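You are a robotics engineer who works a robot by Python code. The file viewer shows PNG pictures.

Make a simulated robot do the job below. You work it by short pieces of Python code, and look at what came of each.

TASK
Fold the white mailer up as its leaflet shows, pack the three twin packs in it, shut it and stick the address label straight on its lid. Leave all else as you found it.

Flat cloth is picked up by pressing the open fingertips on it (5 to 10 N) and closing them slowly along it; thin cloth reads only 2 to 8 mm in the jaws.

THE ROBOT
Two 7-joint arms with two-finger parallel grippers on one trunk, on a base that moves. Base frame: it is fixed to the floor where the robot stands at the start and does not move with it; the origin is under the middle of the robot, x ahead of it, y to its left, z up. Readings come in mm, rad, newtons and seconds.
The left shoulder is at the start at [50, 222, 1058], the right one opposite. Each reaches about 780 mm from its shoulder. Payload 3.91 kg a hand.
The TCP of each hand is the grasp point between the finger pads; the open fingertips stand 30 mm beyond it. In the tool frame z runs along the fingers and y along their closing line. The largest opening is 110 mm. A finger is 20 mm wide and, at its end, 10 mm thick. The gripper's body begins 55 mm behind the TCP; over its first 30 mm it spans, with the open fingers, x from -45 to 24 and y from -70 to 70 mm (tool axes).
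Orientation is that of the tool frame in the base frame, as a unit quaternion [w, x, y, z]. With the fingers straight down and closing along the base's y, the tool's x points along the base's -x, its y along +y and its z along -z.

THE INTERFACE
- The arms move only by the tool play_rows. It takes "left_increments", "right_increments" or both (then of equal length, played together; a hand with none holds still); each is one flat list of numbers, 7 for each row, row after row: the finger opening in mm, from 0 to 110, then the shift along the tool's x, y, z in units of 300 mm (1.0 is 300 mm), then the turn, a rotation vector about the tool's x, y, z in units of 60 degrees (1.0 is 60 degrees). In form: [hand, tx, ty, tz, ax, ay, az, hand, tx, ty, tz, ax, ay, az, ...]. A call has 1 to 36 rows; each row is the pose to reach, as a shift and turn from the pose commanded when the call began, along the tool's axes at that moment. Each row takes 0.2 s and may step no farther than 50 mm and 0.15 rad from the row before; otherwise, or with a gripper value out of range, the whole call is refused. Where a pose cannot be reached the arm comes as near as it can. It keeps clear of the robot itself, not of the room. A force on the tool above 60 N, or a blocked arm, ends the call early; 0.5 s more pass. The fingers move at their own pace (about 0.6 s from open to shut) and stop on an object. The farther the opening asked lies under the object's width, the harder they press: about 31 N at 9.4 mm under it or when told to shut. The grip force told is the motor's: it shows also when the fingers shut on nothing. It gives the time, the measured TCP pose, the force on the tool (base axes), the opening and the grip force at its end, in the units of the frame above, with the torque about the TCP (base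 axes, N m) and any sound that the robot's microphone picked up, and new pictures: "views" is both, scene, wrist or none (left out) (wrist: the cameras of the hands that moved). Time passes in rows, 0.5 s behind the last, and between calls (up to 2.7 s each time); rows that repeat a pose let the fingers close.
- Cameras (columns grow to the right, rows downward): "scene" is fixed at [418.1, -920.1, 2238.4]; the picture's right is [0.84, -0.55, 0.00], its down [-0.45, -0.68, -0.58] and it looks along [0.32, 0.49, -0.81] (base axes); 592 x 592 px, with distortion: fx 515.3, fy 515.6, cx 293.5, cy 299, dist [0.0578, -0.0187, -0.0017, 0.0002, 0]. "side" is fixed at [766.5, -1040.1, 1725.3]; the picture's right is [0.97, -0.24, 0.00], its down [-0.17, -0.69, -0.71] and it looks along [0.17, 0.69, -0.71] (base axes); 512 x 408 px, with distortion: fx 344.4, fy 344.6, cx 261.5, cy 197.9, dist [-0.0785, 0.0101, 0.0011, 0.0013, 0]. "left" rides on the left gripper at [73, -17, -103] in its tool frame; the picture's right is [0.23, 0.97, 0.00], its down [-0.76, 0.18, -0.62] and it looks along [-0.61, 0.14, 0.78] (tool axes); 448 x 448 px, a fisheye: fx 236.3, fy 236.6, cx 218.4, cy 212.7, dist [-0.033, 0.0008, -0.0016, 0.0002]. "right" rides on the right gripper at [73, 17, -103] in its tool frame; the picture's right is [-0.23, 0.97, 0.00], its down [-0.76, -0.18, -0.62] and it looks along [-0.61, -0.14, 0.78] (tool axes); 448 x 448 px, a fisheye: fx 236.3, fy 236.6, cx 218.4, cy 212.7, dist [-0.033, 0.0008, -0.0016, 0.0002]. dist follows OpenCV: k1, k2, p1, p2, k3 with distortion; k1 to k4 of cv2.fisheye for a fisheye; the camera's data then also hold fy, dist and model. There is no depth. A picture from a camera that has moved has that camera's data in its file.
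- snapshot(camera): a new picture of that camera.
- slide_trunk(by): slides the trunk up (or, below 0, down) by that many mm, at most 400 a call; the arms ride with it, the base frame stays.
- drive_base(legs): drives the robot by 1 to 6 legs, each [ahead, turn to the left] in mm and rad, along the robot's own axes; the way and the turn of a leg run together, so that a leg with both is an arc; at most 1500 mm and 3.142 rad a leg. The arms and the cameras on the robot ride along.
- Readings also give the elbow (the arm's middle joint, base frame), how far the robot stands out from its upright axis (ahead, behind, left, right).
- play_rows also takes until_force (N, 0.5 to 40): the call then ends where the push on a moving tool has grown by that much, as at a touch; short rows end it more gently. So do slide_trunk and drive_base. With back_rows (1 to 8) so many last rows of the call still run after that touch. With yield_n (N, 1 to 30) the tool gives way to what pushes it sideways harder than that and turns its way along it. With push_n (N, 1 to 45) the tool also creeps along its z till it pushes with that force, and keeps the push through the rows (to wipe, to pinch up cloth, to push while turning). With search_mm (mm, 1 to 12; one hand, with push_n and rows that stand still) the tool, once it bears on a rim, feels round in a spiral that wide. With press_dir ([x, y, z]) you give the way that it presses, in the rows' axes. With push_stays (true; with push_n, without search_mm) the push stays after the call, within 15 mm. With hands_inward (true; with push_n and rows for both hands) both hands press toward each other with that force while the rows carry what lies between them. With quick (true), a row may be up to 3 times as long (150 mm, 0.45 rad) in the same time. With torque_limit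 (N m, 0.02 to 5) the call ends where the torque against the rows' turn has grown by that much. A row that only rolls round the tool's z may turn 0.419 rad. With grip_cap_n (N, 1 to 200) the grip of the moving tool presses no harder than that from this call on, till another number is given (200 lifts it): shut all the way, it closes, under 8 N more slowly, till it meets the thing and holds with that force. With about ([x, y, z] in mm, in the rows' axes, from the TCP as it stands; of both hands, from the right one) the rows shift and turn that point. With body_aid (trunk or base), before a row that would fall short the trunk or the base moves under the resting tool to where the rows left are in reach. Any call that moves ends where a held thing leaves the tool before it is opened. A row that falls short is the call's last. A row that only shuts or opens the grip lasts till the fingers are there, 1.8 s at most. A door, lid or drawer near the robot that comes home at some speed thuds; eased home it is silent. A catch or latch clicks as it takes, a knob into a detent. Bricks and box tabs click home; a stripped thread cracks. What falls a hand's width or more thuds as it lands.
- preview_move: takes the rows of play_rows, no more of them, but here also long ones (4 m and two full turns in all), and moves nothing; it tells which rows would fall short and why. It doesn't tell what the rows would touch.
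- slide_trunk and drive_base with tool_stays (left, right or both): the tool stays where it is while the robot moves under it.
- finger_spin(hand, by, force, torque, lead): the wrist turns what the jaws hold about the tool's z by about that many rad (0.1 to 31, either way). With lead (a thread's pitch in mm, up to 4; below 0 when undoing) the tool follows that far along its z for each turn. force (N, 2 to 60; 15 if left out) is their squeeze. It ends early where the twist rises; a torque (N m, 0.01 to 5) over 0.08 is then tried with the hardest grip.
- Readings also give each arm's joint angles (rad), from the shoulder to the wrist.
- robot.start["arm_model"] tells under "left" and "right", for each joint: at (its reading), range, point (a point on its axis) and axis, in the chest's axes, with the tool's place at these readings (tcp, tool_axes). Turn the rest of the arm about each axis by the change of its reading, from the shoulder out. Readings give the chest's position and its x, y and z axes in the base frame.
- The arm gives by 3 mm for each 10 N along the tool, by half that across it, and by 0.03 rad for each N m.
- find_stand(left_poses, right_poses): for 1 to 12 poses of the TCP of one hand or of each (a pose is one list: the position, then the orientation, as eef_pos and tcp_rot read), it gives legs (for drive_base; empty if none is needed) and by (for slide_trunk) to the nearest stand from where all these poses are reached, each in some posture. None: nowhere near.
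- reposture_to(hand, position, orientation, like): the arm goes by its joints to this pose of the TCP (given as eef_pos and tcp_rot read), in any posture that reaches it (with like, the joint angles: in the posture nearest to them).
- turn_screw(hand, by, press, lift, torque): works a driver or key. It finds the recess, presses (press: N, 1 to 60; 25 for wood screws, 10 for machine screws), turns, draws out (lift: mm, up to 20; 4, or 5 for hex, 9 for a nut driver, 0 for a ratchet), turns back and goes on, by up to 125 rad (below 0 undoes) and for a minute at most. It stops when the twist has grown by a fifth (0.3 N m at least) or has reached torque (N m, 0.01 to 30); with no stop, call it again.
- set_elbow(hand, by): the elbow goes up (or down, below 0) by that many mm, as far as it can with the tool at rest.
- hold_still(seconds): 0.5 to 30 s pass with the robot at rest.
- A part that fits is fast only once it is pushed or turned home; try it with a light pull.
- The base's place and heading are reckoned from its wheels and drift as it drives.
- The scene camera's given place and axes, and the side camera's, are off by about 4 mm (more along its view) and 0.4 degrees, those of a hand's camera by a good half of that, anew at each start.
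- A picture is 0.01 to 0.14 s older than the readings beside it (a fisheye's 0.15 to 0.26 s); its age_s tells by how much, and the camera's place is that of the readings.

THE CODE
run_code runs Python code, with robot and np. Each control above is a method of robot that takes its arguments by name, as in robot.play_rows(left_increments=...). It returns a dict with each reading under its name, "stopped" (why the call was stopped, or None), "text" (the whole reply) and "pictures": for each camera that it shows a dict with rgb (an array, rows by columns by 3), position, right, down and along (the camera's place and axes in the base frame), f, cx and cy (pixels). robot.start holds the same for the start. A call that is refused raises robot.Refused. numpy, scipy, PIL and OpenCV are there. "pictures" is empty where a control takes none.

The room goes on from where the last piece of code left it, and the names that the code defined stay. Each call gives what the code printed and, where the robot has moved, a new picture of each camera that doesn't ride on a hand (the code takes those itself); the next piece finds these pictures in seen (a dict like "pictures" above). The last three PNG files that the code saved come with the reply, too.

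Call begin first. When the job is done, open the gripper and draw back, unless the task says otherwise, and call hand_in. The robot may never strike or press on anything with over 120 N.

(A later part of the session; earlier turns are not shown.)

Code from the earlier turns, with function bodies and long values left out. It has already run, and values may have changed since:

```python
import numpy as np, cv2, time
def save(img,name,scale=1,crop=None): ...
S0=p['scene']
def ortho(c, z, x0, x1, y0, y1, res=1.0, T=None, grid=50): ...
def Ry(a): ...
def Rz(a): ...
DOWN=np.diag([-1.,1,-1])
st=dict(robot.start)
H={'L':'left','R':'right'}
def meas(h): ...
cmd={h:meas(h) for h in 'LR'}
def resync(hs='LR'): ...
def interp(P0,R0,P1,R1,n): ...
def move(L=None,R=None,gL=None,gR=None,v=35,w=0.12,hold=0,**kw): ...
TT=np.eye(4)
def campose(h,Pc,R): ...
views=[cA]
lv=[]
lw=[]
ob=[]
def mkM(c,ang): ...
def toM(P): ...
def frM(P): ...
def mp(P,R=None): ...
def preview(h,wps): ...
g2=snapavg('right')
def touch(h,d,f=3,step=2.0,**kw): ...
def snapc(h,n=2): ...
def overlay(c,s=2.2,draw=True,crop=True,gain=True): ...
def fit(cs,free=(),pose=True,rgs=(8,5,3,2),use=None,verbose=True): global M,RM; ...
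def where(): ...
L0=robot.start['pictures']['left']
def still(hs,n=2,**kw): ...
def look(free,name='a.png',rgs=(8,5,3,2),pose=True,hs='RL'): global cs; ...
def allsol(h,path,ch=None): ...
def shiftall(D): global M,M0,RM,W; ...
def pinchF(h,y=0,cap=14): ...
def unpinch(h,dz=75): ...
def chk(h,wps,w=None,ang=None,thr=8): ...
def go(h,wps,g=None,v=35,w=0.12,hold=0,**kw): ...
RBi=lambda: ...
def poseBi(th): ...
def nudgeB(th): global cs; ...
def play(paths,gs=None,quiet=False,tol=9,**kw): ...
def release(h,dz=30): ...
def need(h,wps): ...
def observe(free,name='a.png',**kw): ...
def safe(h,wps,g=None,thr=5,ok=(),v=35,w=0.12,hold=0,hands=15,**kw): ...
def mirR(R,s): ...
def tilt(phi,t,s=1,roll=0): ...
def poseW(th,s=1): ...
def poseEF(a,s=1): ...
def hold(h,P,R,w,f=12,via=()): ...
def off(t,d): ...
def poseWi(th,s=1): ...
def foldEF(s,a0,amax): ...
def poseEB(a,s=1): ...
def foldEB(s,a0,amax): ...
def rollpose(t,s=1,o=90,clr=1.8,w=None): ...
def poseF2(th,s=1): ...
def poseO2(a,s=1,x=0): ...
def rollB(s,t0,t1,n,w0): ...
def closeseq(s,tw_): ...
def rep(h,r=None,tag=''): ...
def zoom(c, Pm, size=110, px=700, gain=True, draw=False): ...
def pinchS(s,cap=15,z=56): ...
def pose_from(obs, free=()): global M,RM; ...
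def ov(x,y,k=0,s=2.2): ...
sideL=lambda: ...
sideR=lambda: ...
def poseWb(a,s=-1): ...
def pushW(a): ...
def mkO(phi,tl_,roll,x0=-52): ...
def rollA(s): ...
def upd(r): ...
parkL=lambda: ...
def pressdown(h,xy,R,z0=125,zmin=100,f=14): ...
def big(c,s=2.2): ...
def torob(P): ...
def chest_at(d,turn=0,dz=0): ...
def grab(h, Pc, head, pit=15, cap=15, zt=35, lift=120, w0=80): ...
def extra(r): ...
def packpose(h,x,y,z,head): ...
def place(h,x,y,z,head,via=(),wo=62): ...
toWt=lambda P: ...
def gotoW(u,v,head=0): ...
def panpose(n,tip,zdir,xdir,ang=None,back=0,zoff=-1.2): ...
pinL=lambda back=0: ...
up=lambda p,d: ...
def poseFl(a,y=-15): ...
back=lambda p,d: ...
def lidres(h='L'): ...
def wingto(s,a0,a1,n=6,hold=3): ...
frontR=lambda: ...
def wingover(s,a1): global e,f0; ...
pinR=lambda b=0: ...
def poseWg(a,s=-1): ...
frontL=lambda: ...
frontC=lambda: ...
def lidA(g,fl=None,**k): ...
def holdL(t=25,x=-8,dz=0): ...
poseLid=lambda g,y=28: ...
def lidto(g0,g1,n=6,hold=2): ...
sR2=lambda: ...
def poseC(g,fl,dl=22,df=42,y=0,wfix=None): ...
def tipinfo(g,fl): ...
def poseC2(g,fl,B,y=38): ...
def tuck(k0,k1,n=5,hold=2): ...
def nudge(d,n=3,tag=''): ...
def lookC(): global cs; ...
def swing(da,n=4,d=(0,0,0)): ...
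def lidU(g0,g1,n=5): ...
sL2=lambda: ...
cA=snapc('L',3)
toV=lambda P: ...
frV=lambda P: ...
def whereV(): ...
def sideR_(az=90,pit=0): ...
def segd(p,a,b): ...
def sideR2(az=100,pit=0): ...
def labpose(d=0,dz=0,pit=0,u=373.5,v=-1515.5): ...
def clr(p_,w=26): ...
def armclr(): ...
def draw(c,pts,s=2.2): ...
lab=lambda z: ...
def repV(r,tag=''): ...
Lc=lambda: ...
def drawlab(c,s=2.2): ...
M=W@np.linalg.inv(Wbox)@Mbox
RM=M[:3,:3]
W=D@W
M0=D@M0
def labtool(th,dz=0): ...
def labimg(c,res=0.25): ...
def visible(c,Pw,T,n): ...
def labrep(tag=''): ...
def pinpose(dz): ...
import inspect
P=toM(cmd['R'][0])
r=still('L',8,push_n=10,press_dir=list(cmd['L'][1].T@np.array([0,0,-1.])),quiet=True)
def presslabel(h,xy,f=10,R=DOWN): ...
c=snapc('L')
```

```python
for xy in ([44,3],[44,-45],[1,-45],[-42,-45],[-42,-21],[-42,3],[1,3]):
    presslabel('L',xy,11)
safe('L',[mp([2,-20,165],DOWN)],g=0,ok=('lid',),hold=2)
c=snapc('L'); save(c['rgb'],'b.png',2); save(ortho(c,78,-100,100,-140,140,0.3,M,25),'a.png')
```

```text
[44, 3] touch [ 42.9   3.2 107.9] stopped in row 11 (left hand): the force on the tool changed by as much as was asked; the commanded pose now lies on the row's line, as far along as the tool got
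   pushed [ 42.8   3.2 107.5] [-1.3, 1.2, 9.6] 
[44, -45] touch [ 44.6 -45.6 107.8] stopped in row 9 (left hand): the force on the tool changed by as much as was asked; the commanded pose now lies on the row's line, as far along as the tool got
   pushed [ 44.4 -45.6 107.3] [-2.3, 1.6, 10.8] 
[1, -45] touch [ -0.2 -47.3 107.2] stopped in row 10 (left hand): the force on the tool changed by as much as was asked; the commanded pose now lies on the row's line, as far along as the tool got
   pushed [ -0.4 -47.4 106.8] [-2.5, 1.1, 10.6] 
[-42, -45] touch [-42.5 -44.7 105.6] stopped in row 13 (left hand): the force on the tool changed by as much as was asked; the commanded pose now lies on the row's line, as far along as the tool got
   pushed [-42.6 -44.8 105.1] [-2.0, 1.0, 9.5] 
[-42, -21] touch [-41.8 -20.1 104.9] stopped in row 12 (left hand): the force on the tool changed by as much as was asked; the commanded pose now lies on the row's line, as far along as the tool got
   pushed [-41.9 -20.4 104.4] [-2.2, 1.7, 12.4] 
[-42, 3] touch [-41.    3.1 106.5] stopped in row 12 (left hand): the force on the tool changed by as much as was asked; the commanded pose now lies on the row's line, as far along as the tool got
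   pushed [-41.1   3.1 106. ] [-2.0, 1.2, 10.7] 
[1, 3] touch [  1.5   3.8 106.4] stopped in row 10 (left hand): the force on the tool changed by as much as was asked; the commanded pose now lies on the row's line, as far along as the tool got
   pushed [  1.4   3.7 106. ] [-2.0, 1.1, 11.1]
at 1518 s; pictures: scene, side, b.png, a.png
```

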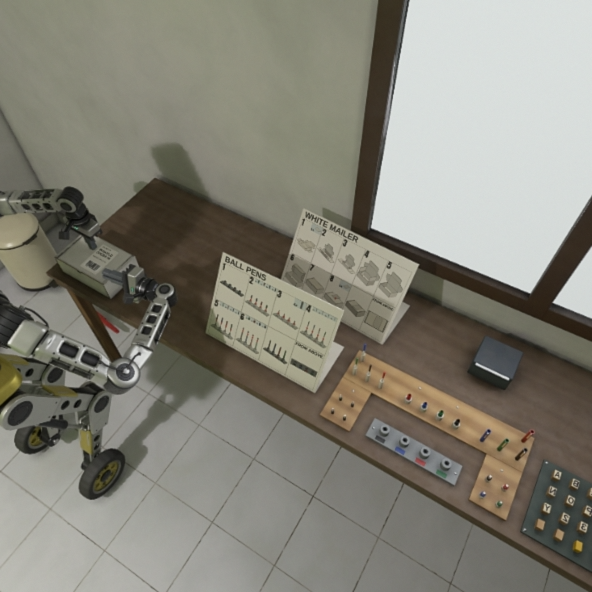

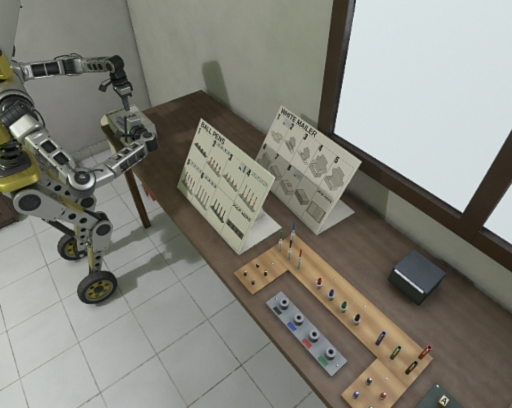

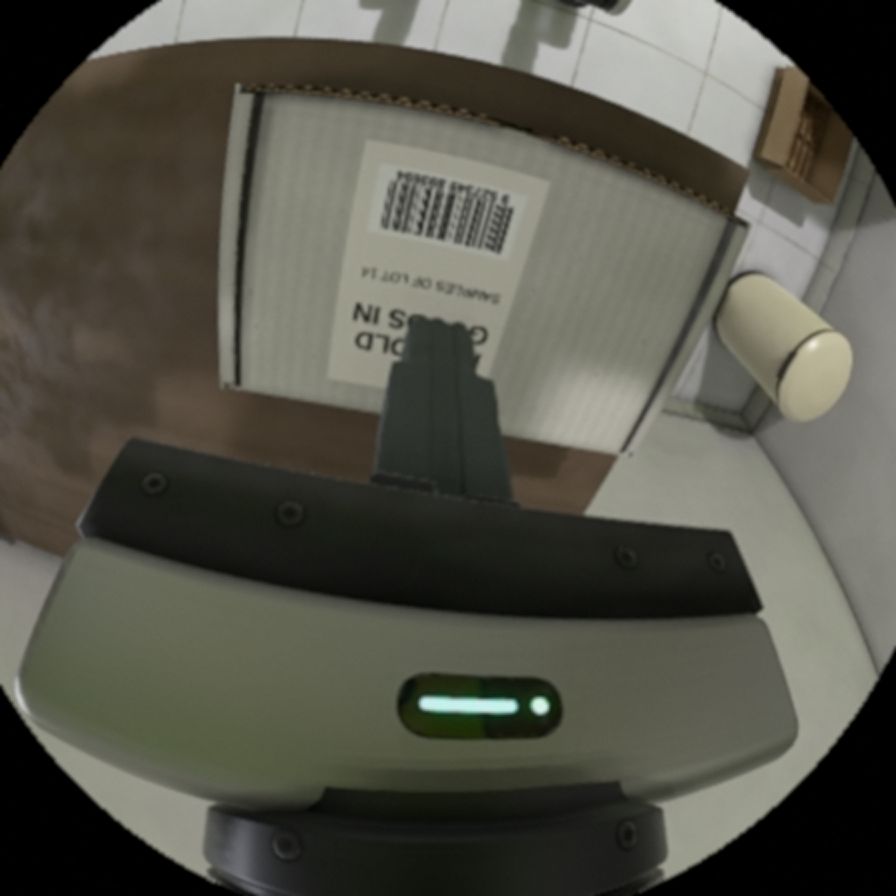

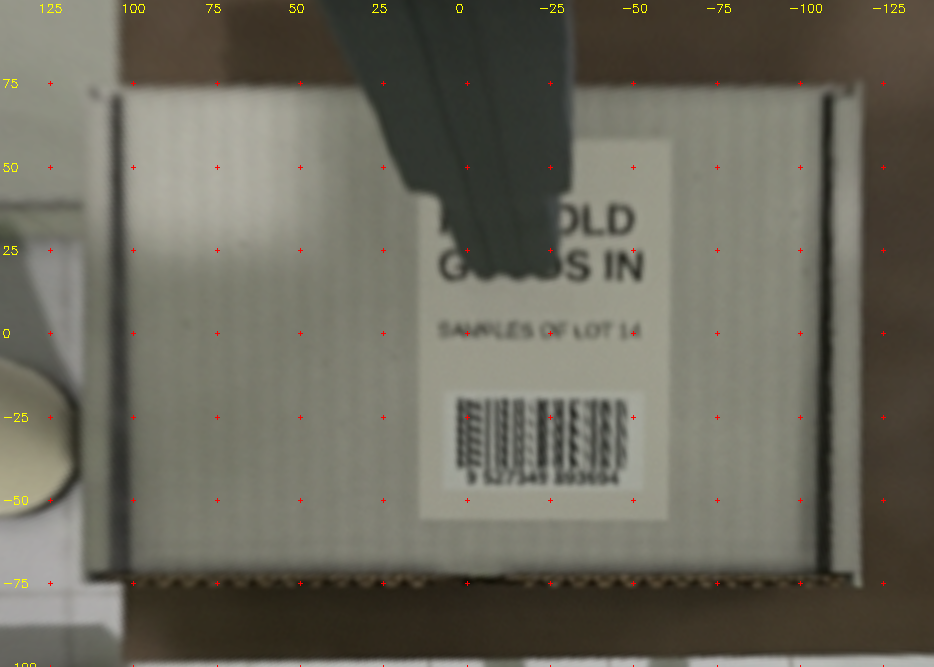

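```python
c0=snapc('L',3); o0=ortho(c0,78,-100,100,-140,140,0.3,M,0)
h='L'; xy=[0,-21]
safe(h,[mp([xy[0],xy[1],128],DOWN)],g=0,thr=6,hold=2,ok=('lid',)); e=cmd[h][0]-meas(h)[0]
move(L=(frM([xy[0],xy[1],113])+e,None),v=10,quiet=True,hold=1)
r=touch(h,[0,0,-12],f=1,step=0.6,quiet=True); print('touch',toM(meas(h)[0]),st['left_contact_force'])
resync(h)
P,R=cmd[h]
pp=[(P,R)]*3+interp(P,R,P+RM@np.array([6.,0,0]),R,6)+[(P+RM@np.array([6.,0,0]),R)]*2
r=play({h:pp},push_n=2,quiet=True); print('rubbed',toM(meas(h)[0]),st['left_contact_force'],extra(r))
resync(h); move(L=(cmd[h][0]+[0,0,22],None),v=10,quiet=True,hold=1,tol=16); resync(h)
safe('L',[mp([2,-20,165],DOWN)],g=0,ok=('lid',),hold=2)
c1=snapc('L',3); o1=ortho(c1,78,-100,100,-140,140,0.3,M,0)
save(np.vstack([o0,o1]),'a.png')
g0=cv2.cvtColor(o0,cv2.COLOR_RGB2GRAY).astype(np.float32); g1=cv2.cvtColor(o1,cv2.COLOR_RGB2GRAY).astype(np.float32)
def sh(x0,y0,x1,y1,m=30):
    t=g0[y0:y1,x0:x1]; s=g1[y0-m:y1+m,x0-m:x1+m]; rr=cv2.matchTemplate(s,t,cv2.TM_CCOEFF_NORMED); _,mx,_,l=cv2.minMaxLoc(rr); return (l[0]-m)*0.3,(l[1]-m)*0.3,round(mx,2)
print('label',sh(400,310,690,540),'FR corner',sh(780,520,890,620),'FL',sh(60,520,180,620),'BR',sh(780,50,890,150))
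```

```text
touch [  0.1 -22.1 106.5] [-0.6, 0.0, -0.1]
rubbed [  6.2 -21.5 107.5] [-1.4, 0.3, 3.1] 
label (0.0, 0.6, 0.98) FR corner (-0.3, 0.3, 1.0) FL (0.0, 0.6, 0.99) BR (-0.6, 0.8999999999999999, 0.99)
at 1527 s; pictures: scene, side, a.png
```

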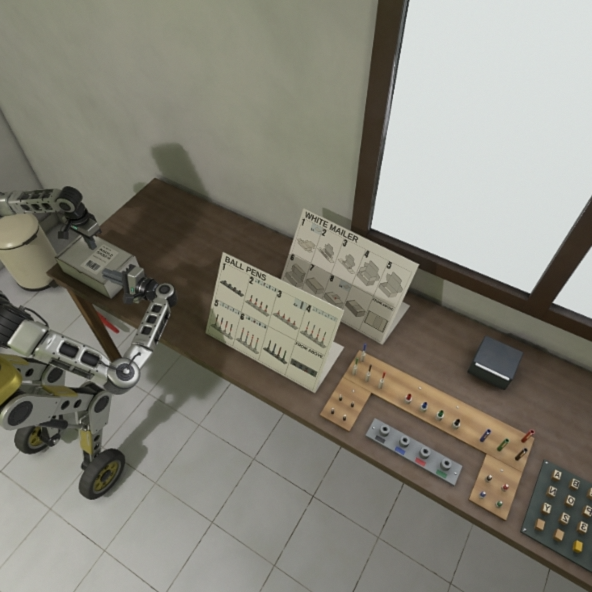

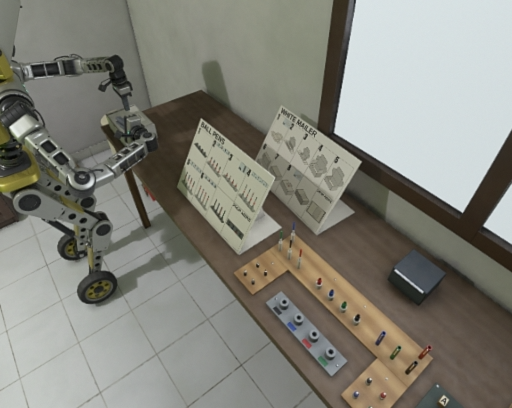

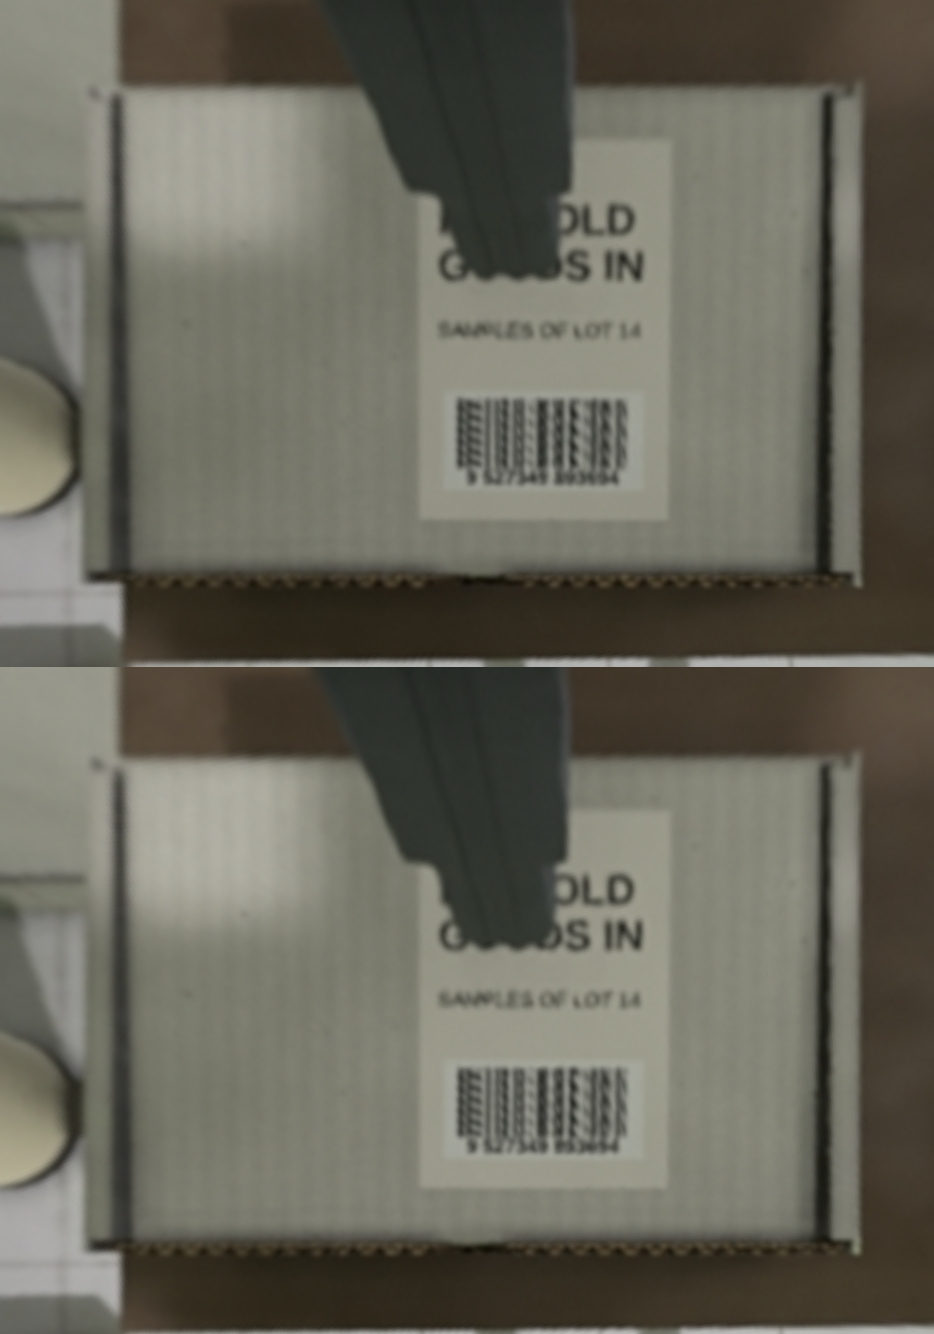

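```python
import os,glob
print(os.getcwd(), sorted(glob.glob('*.png')))
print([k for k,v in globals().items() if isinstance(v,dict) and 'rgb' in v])
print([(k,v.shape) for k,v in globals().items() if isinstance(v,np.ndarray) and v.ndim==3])
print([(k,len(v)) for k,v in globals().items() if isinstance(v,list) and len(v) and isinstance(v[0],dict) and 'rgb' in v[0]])
```

```text
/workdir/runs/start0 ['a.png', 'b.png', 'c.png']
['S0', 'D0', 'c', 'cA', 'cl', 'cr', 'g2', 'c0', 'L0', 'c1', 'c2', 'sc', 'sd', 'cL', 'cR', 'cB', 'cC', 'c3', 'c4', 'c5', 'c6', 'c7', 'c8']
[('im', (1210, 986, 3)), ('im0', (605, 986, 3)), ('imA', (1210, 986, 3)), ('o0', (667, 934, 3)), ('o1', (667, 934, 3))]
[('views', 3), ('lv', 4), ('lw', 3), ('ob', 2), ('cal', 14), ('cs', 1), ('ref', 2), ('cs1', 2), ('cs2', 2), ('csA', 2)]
at 1527 s; pictures: none, as the robot has not moved
```

```python
def tile(cs,n=4,s=300):
    ims=[cv2.resize(c['rgb'],(s,s)) for c in cs]
    while len(ims)%n: ims.append(np.zeros((s,s,3),np.uint8))
    return np.vstack([np.hstack(ims[i:i+n]) for i in range(0,len(ims),n)])
save(tile(views+lv+lw+ob+[L0,cA,g2,S0]),'a.png')
```

```text
at 1527 s; pictures: a.png
```

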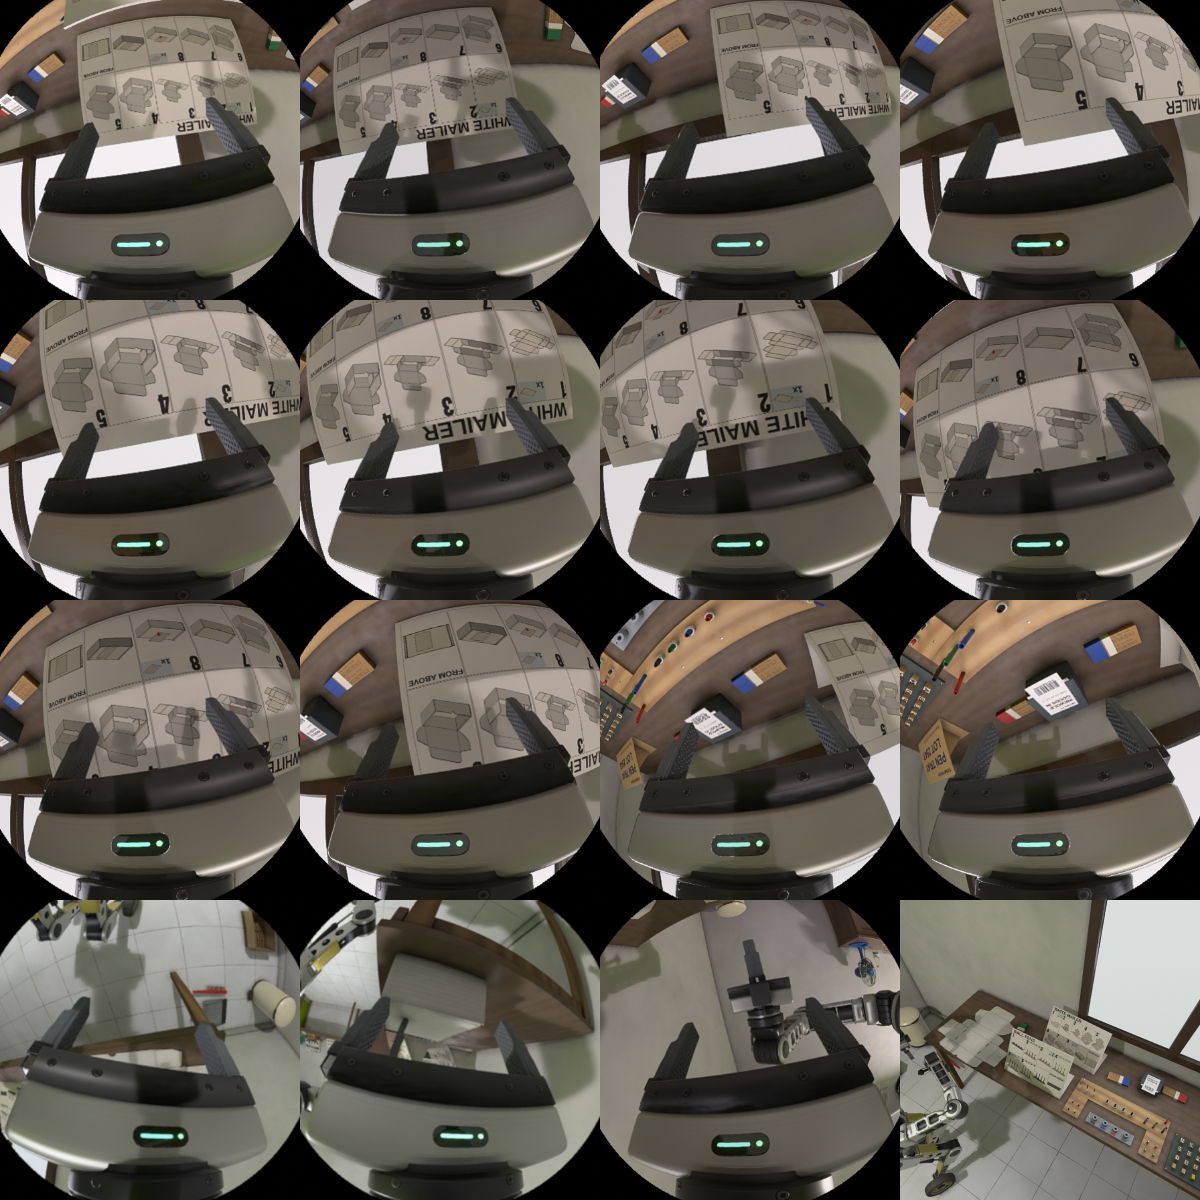

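```python
im=lw[1]['rgb'][0:170,40:420][::-1,::-1].copy(); im2=lw[2]['rgb'][0:170,100:448][::-1,::-1].copy()
save(np.vstack([cv2.resize(im,(1330,595),interpolation=cv2.INTER_CUBIC),cv2.resize(im2,(1330,650),interpolation=cv2.INTER_CUBIC)]),'a.png')
s1=robot.snapshot(camera='scene')['pictures']['scene']
save(np.vstack([S0['rgb'][160:592],s1['rgb'][160:592]]),'b.png',2)
```

```text
at 1527 s; pictures: a.png, b.png
```

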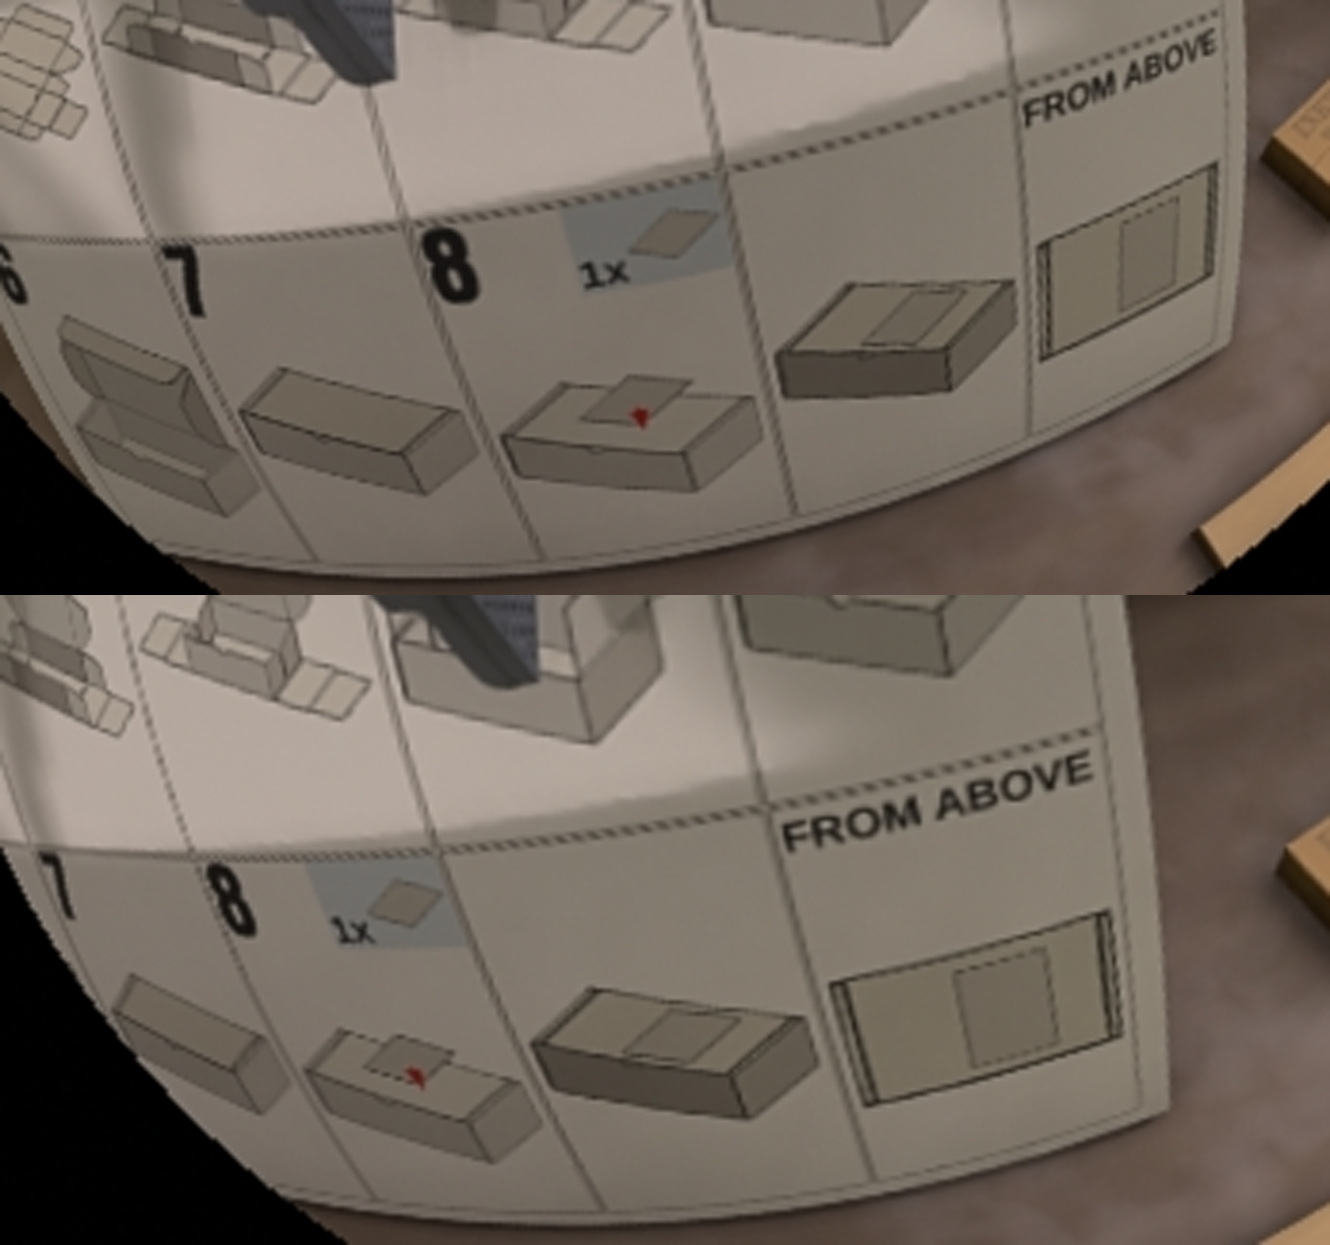

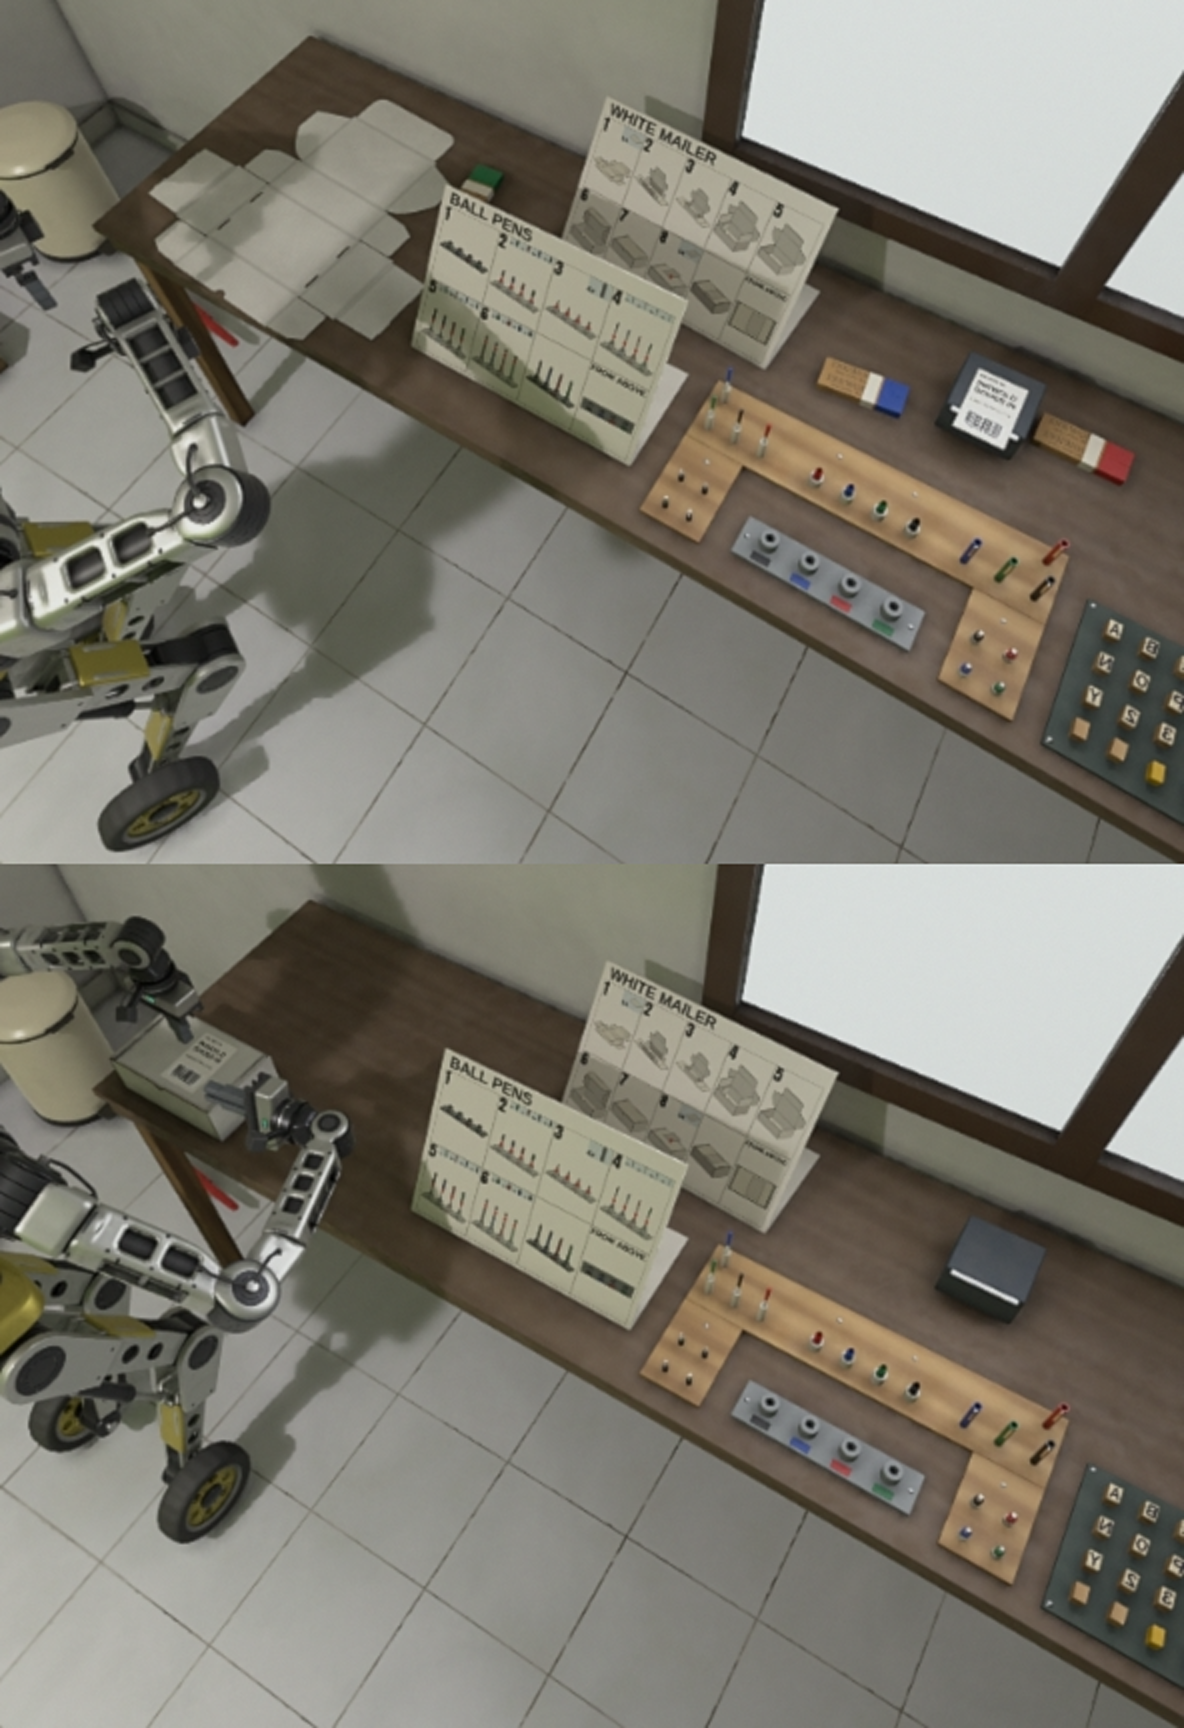

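```python
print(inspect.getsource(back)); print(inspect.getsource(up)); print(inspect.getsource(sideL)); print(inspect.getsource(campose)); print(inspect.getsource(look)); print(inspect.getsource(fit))
print(M,W)
print(st['right_elbow'] if 'right_elbow' in st else [k for k in st])
o=ortho(S0,0,-50,750,-800,50,1.0,W,50); save(o,'a.png')
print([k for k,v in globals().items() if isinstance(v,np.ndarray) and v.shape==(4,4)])
```

```text
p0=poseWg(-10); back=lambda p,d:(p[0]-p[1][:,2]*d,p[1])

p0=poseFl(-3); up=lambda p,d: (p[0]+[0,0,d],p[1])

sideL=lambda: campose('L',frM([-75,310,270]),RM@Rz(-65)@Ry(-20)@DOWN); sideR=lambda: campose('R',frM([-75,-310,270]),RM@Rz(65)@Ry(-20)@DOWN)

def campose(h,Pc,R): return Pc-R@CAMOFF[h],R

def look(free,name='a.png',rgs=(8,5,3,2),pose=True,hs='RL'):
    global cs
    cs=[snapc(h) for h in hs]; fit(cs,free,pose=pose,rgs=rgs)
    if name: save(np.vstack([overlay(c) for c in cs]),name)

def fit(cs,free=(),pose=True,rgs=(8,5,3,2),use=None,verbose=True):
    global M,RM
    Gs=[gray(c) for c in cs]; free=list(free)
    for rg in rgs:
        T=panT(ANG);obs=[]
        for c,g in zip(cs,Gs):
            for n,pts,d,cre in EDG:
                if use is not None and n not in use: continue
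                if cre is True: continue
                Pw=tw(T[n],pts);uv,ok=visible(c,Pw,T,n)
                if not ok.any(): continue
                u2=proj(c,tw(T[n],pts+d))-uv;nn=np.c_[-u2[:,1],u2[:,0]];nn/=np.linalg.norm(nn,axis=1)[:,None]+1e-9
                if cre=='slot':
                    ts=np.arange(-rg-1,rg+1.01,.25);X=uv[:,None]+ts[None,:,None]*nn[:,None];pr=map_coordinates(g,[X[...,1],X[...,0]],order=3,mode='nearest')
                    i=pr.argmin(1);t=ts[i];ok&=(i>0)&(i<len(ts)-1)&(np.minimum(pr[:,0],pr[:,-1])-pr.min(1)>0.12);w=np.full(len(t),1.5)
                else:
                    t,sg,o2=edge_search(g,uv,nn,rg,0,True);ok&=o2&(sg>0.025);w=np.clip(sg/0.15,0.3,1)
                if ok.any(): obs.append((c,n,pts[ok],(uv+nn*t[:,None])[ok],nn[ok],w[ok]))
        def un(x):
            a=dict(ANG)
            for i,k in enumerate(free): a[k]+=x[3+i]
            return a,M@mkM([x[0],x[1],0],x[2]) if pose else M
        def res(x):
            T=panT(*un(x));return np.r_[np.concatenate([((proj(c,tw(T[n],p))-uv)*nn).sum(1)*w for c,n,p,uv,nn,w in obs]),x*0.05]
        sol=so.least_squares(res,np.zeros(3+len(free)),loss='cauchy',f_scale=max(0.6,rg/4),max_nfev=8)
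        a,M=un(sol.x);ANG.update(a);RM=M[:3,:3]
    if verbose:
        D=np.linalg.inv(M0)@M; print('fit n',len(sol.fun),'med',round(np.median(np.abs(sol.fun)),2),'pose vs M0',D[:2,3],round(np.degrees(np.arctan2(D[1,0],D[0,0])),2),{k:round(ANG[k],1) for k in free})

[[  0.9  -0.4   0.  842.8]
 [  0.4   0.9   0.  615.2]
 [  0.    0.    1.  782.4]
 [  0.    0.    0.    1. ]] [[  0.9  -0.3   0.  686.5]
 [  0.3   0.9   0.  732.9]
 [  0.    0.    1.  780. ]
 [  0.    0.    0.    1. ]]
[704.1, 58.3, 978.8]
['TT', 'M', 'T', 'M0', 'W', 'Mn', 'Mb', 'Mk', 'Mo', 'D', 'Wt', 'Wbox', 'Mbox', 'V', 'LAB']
at 1527 s; pictures: a.png
```

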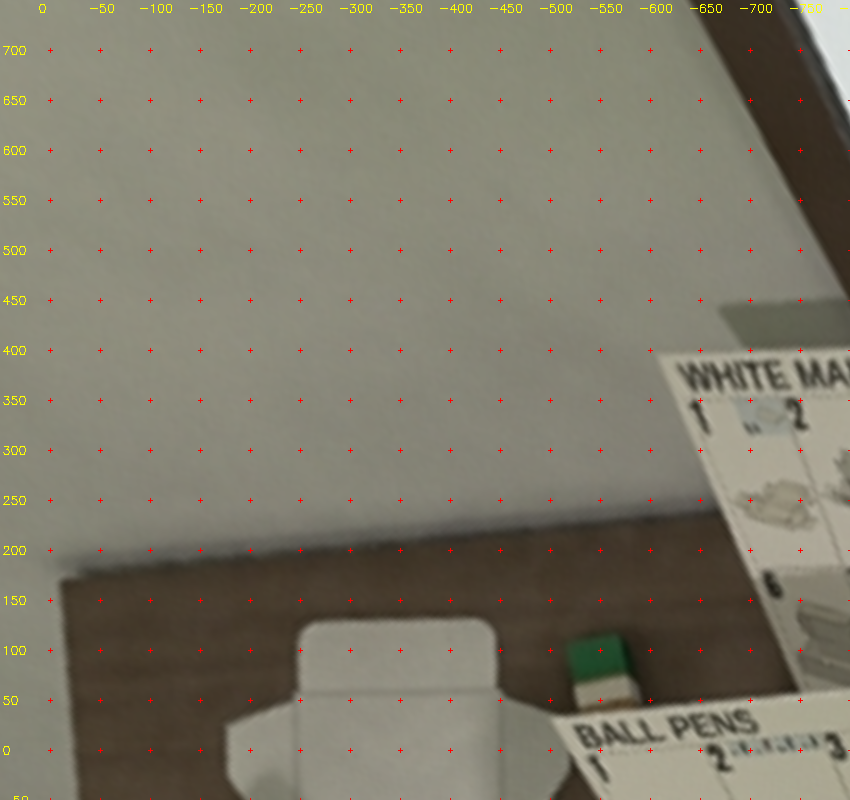

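```python
print(S0['position'],s1['position'], M0, TT)
s1b=dict(S0); s1b['rgb']=s1['rgb']
oa=ortho(S0,0,-250,350,-450,400,1.0,M0,50); ob_=ortho(s1b,0,-250,350,-450,400,1.0,M0,50)
save(np.vstack([oa,ob_]),'a.png')
```

```text
[ 418.1 -920.1 2238.4] [ 418.1 -920.2 2238.4] [[  1.   -0.3   0.  938.7]
 [  0.3   1.    0.  491.4]
 [  0.    0.    1.  782.4]
 [  0.    0.    0.    1. ]] [[  0.9  -0.4   0.  320. ]
 [  0.4   0.9   0.  497. ]
 [  0.    0.    1.    0. ]
 [  0.    0.    0.    1. ]]
at 1527 s; pictures: a.png
```

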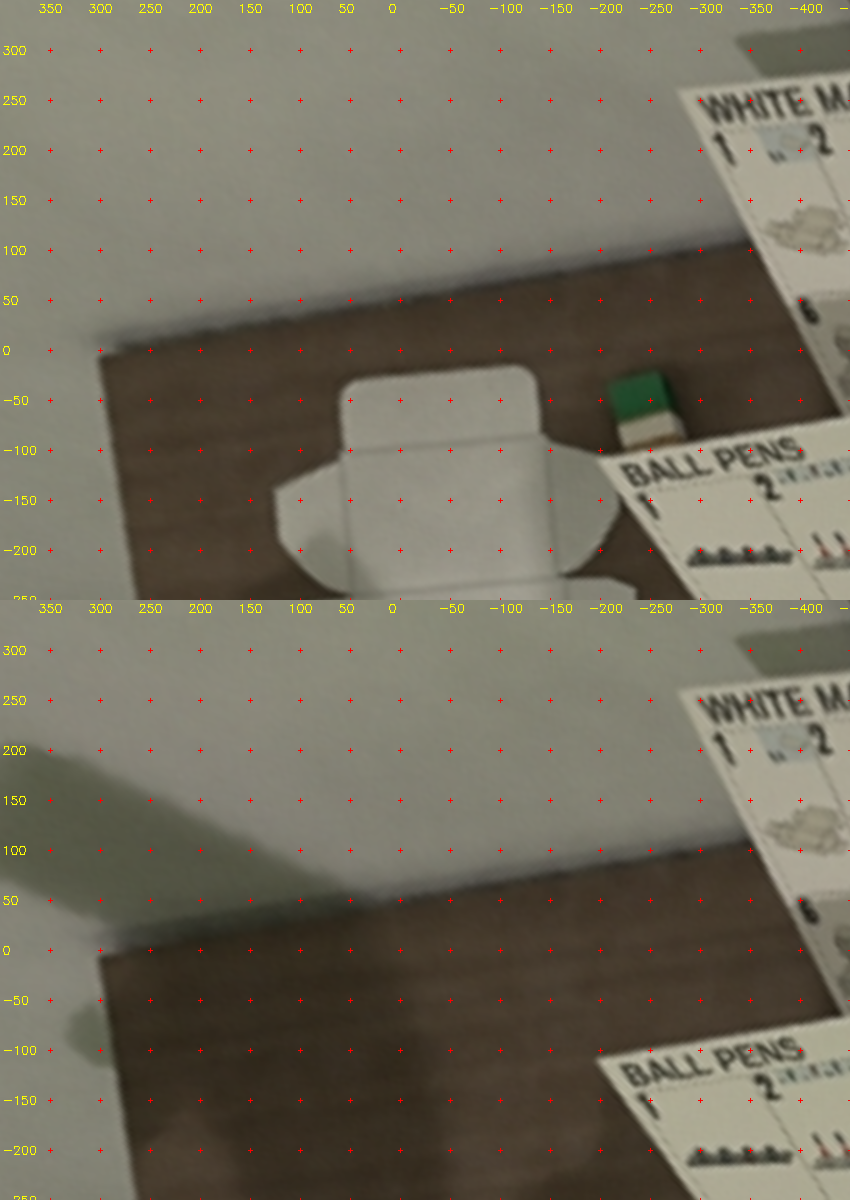

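```python
oa=ortho(S0,781,-100,500,-750,100,1.0,TT,50); ob_=ortho(s1b,781,-100,500,-750,100,1.0,TT,50)
save(np.vstack([oa,ob_]),'a.png')
```

```text
at 1527 s; pictures: a.png
```

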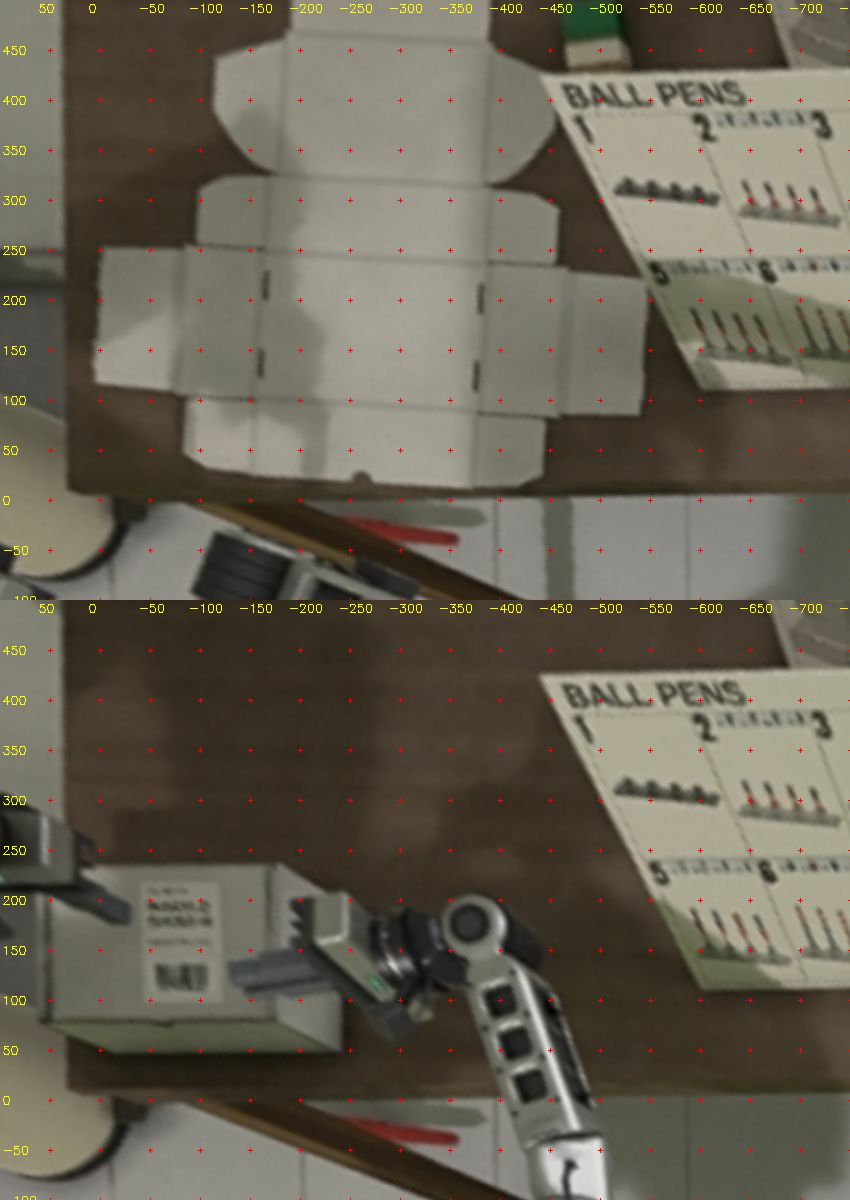

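```python
P=toM(cmd['R'][0])
r=safe('R',[(frM([-130,-230,330]),cmd['R'][1])],v=25); print(r['stopped'],toM(meas('R')[0]),st['right_joint_angles'] if 'right_joint_angles' in st else '')
RL=Rz(-90)@DOWN
wps=[mp([0,60,190],Rz(-45)@DOWN),mp([0,145,170],RL),mp([0,145,55],RL)]
print(preview('L',wps+[mp([0,-16,55],RL)]) if False else '')
need('L',wps+[mp([0,-16,55],RL)])
r=safe('L',wps[:2],g=80,v=25,hold=2); print(r['stopped'],toM(meas('L')[0]))
c=snapc('L'); save(overlay(c),'a.png')
```

```text
None [-131.8 -230.4  330.4] 

None [  0.5 145.  168.3]
at 1532 s; pictures: scene, side, a.png
```

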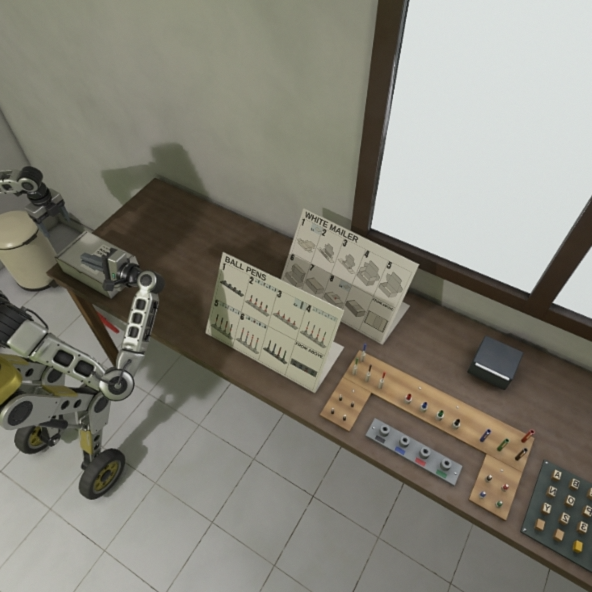

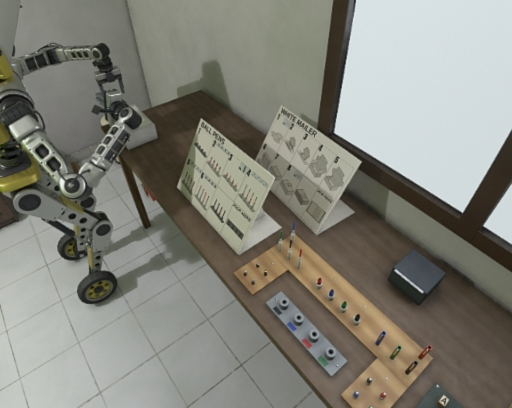

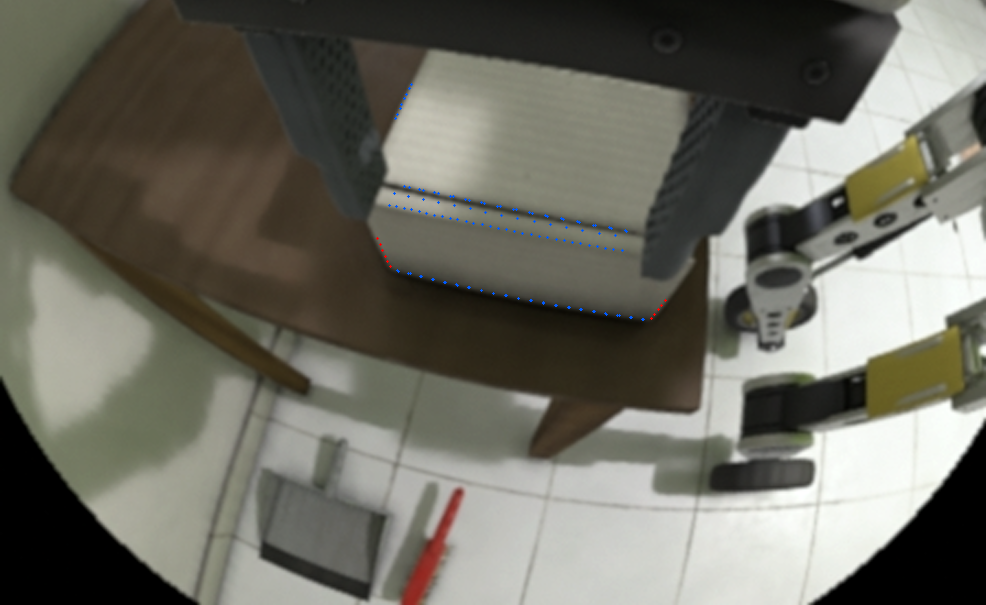

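```python
r=safe('L',[mp([0,145,55],RL)],v=15,hold=1,thr=5); print(toM(meas('L')[0]),st['left_contact_force'])
for k in range(3):
    r=touch('L',RM@np.array([0,-53.,0]),f=8,step=3.0,quiet=True); print(r['stopped'],toM(meas('L')[0]),st['left_contact_force'])
    if r['stopped']: break
ye=toM(meas('L')[0])[1]
move(L=(cmd['L'][0]+RM@np.array([0,20,0]),None),v=10,quiet=True)
move(L=(cmd['L'][0]+[0,0,115],None),v=20,quiet=True,hold=2)
Mold=M.copy(); M=M@mkM([0,ye-127,0],0); RM=M[:3,:3]
c=snapc('L'); fit([c]); save(overlay(c),'a.png'); where()
```

```text
[ -0.  146.9  53.2] [0.3, -1.0, -0.4]
None [ 0.5 92.1 52.5] [-0.1, 0.7, 0.1]
None [-0.1 41.  53.7] [-0.5, 1.0, 0.3]
None [  0.1 -14.   54.2] [0.7, 1.0, 0.1]
fit n 14 med 0.12 pose vs M0 [-46.1   7.3] 5.05 {}
box in W [ 108. -303.] 1.0 robot in W [-355.8 -185.2] 1.2 robot in M [-461.7  125.9]
at 1549 s; pictures: scene, side, a.png
```

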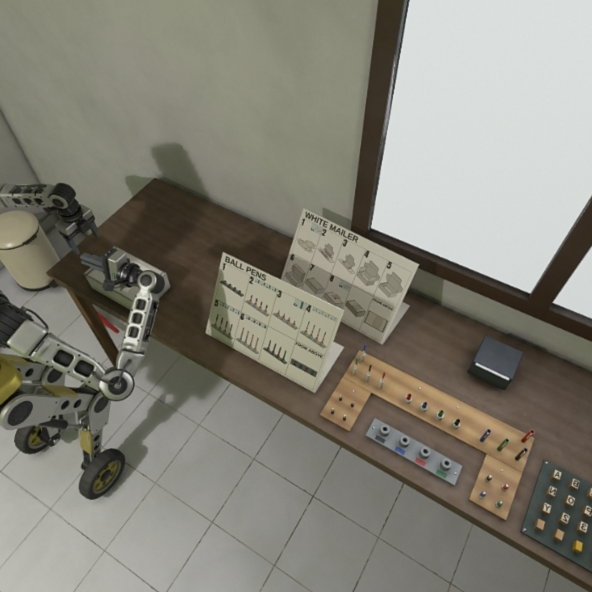

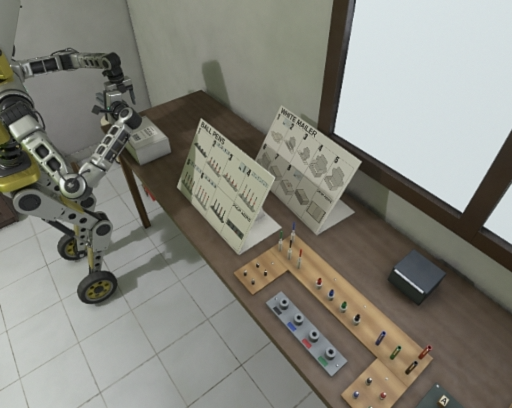

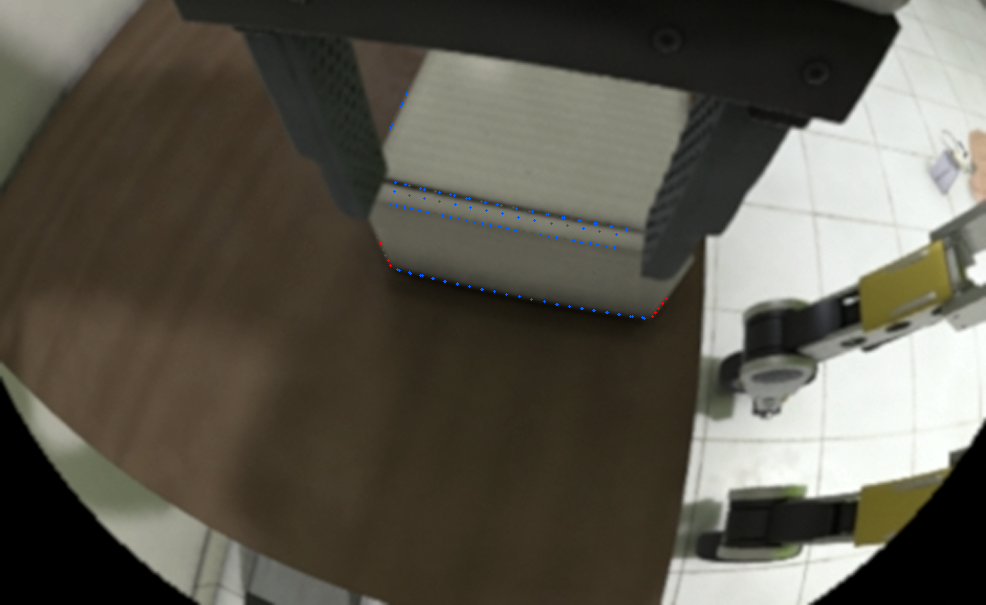

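```python
print([k for k in st])
safe('L',[mp([-40,300,230],Rz(-45)@DOWN)],v=25,g=80)
print(RM.T@cmd['R'][1], toM(cmd['R'][0]))
wps=[mp([-110,-40,300],Rz(45)@Ry(-30)@DOWN),mp([-105,0,220],DOWN),mp([-105,0,52],DOWN),mp([-40,0,52],DOWN)]
try:
    need('R',wps); print('reach ok')
except Exception as e: print(e)
```

```text
['stopped', 'text', 'clock', 'left_eef_pos', 'left_tcp_rot', 'left_contact_force', 'left_ft_torque', 'left_gripper_width', 'left_grasp_force', 'left_joint angles', 'left_elbow', 'right_eef_pos', 'right_tcp_rot', 'right_contact_force', 'right_ft_torque', 'right_gripper_width', 'right_grasp_force', 'right_joint angles', 'right_elbow', 'trunk travel left (down, up)', 'robot x, y, heading', 'stands out', 'chest position', 'chest axes', 'pictures', 'arm_model', 'taken', "left joints allow a turn about the tool's z of", "right joints allow a turn about the tool's z of", 'left_mean force', 'right_mean force', 'stopped in row 23 (left hand)', 'stopped in row 11 (left hand)', 'stopped in row 9 (right hand)', 'right_still pressing with', 'stopped in row 3 (right hand)', 'stopped in row 10 (right hand)', 'left hand out of reach, approached as far as the arm can', 'stopped in row 11 (right hand)', 'stopped in row 12 (left hand)', 'left_still pressing with', 'heard', 'stopped in row 8 (right hand)', 'stopped in row 7 (right hand)', 'stops so far', 'stopped in leg 1', 'right hand out of reach, approached as far as the arm can', 'stopped in row 10 (left hand)', 'stopped in row 4 (right hand)', 'stopped in row 9 (left hand)', 'stopped in row 13 (left hand)']
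[[-1.   0.2 -0.2]
 [-0.2 -0.   1. ]
 [ 0.2  1.   0. ]] [-130.8  -90.6  330. ]
reach ok
at 1550 s; pictures: scene, side
```

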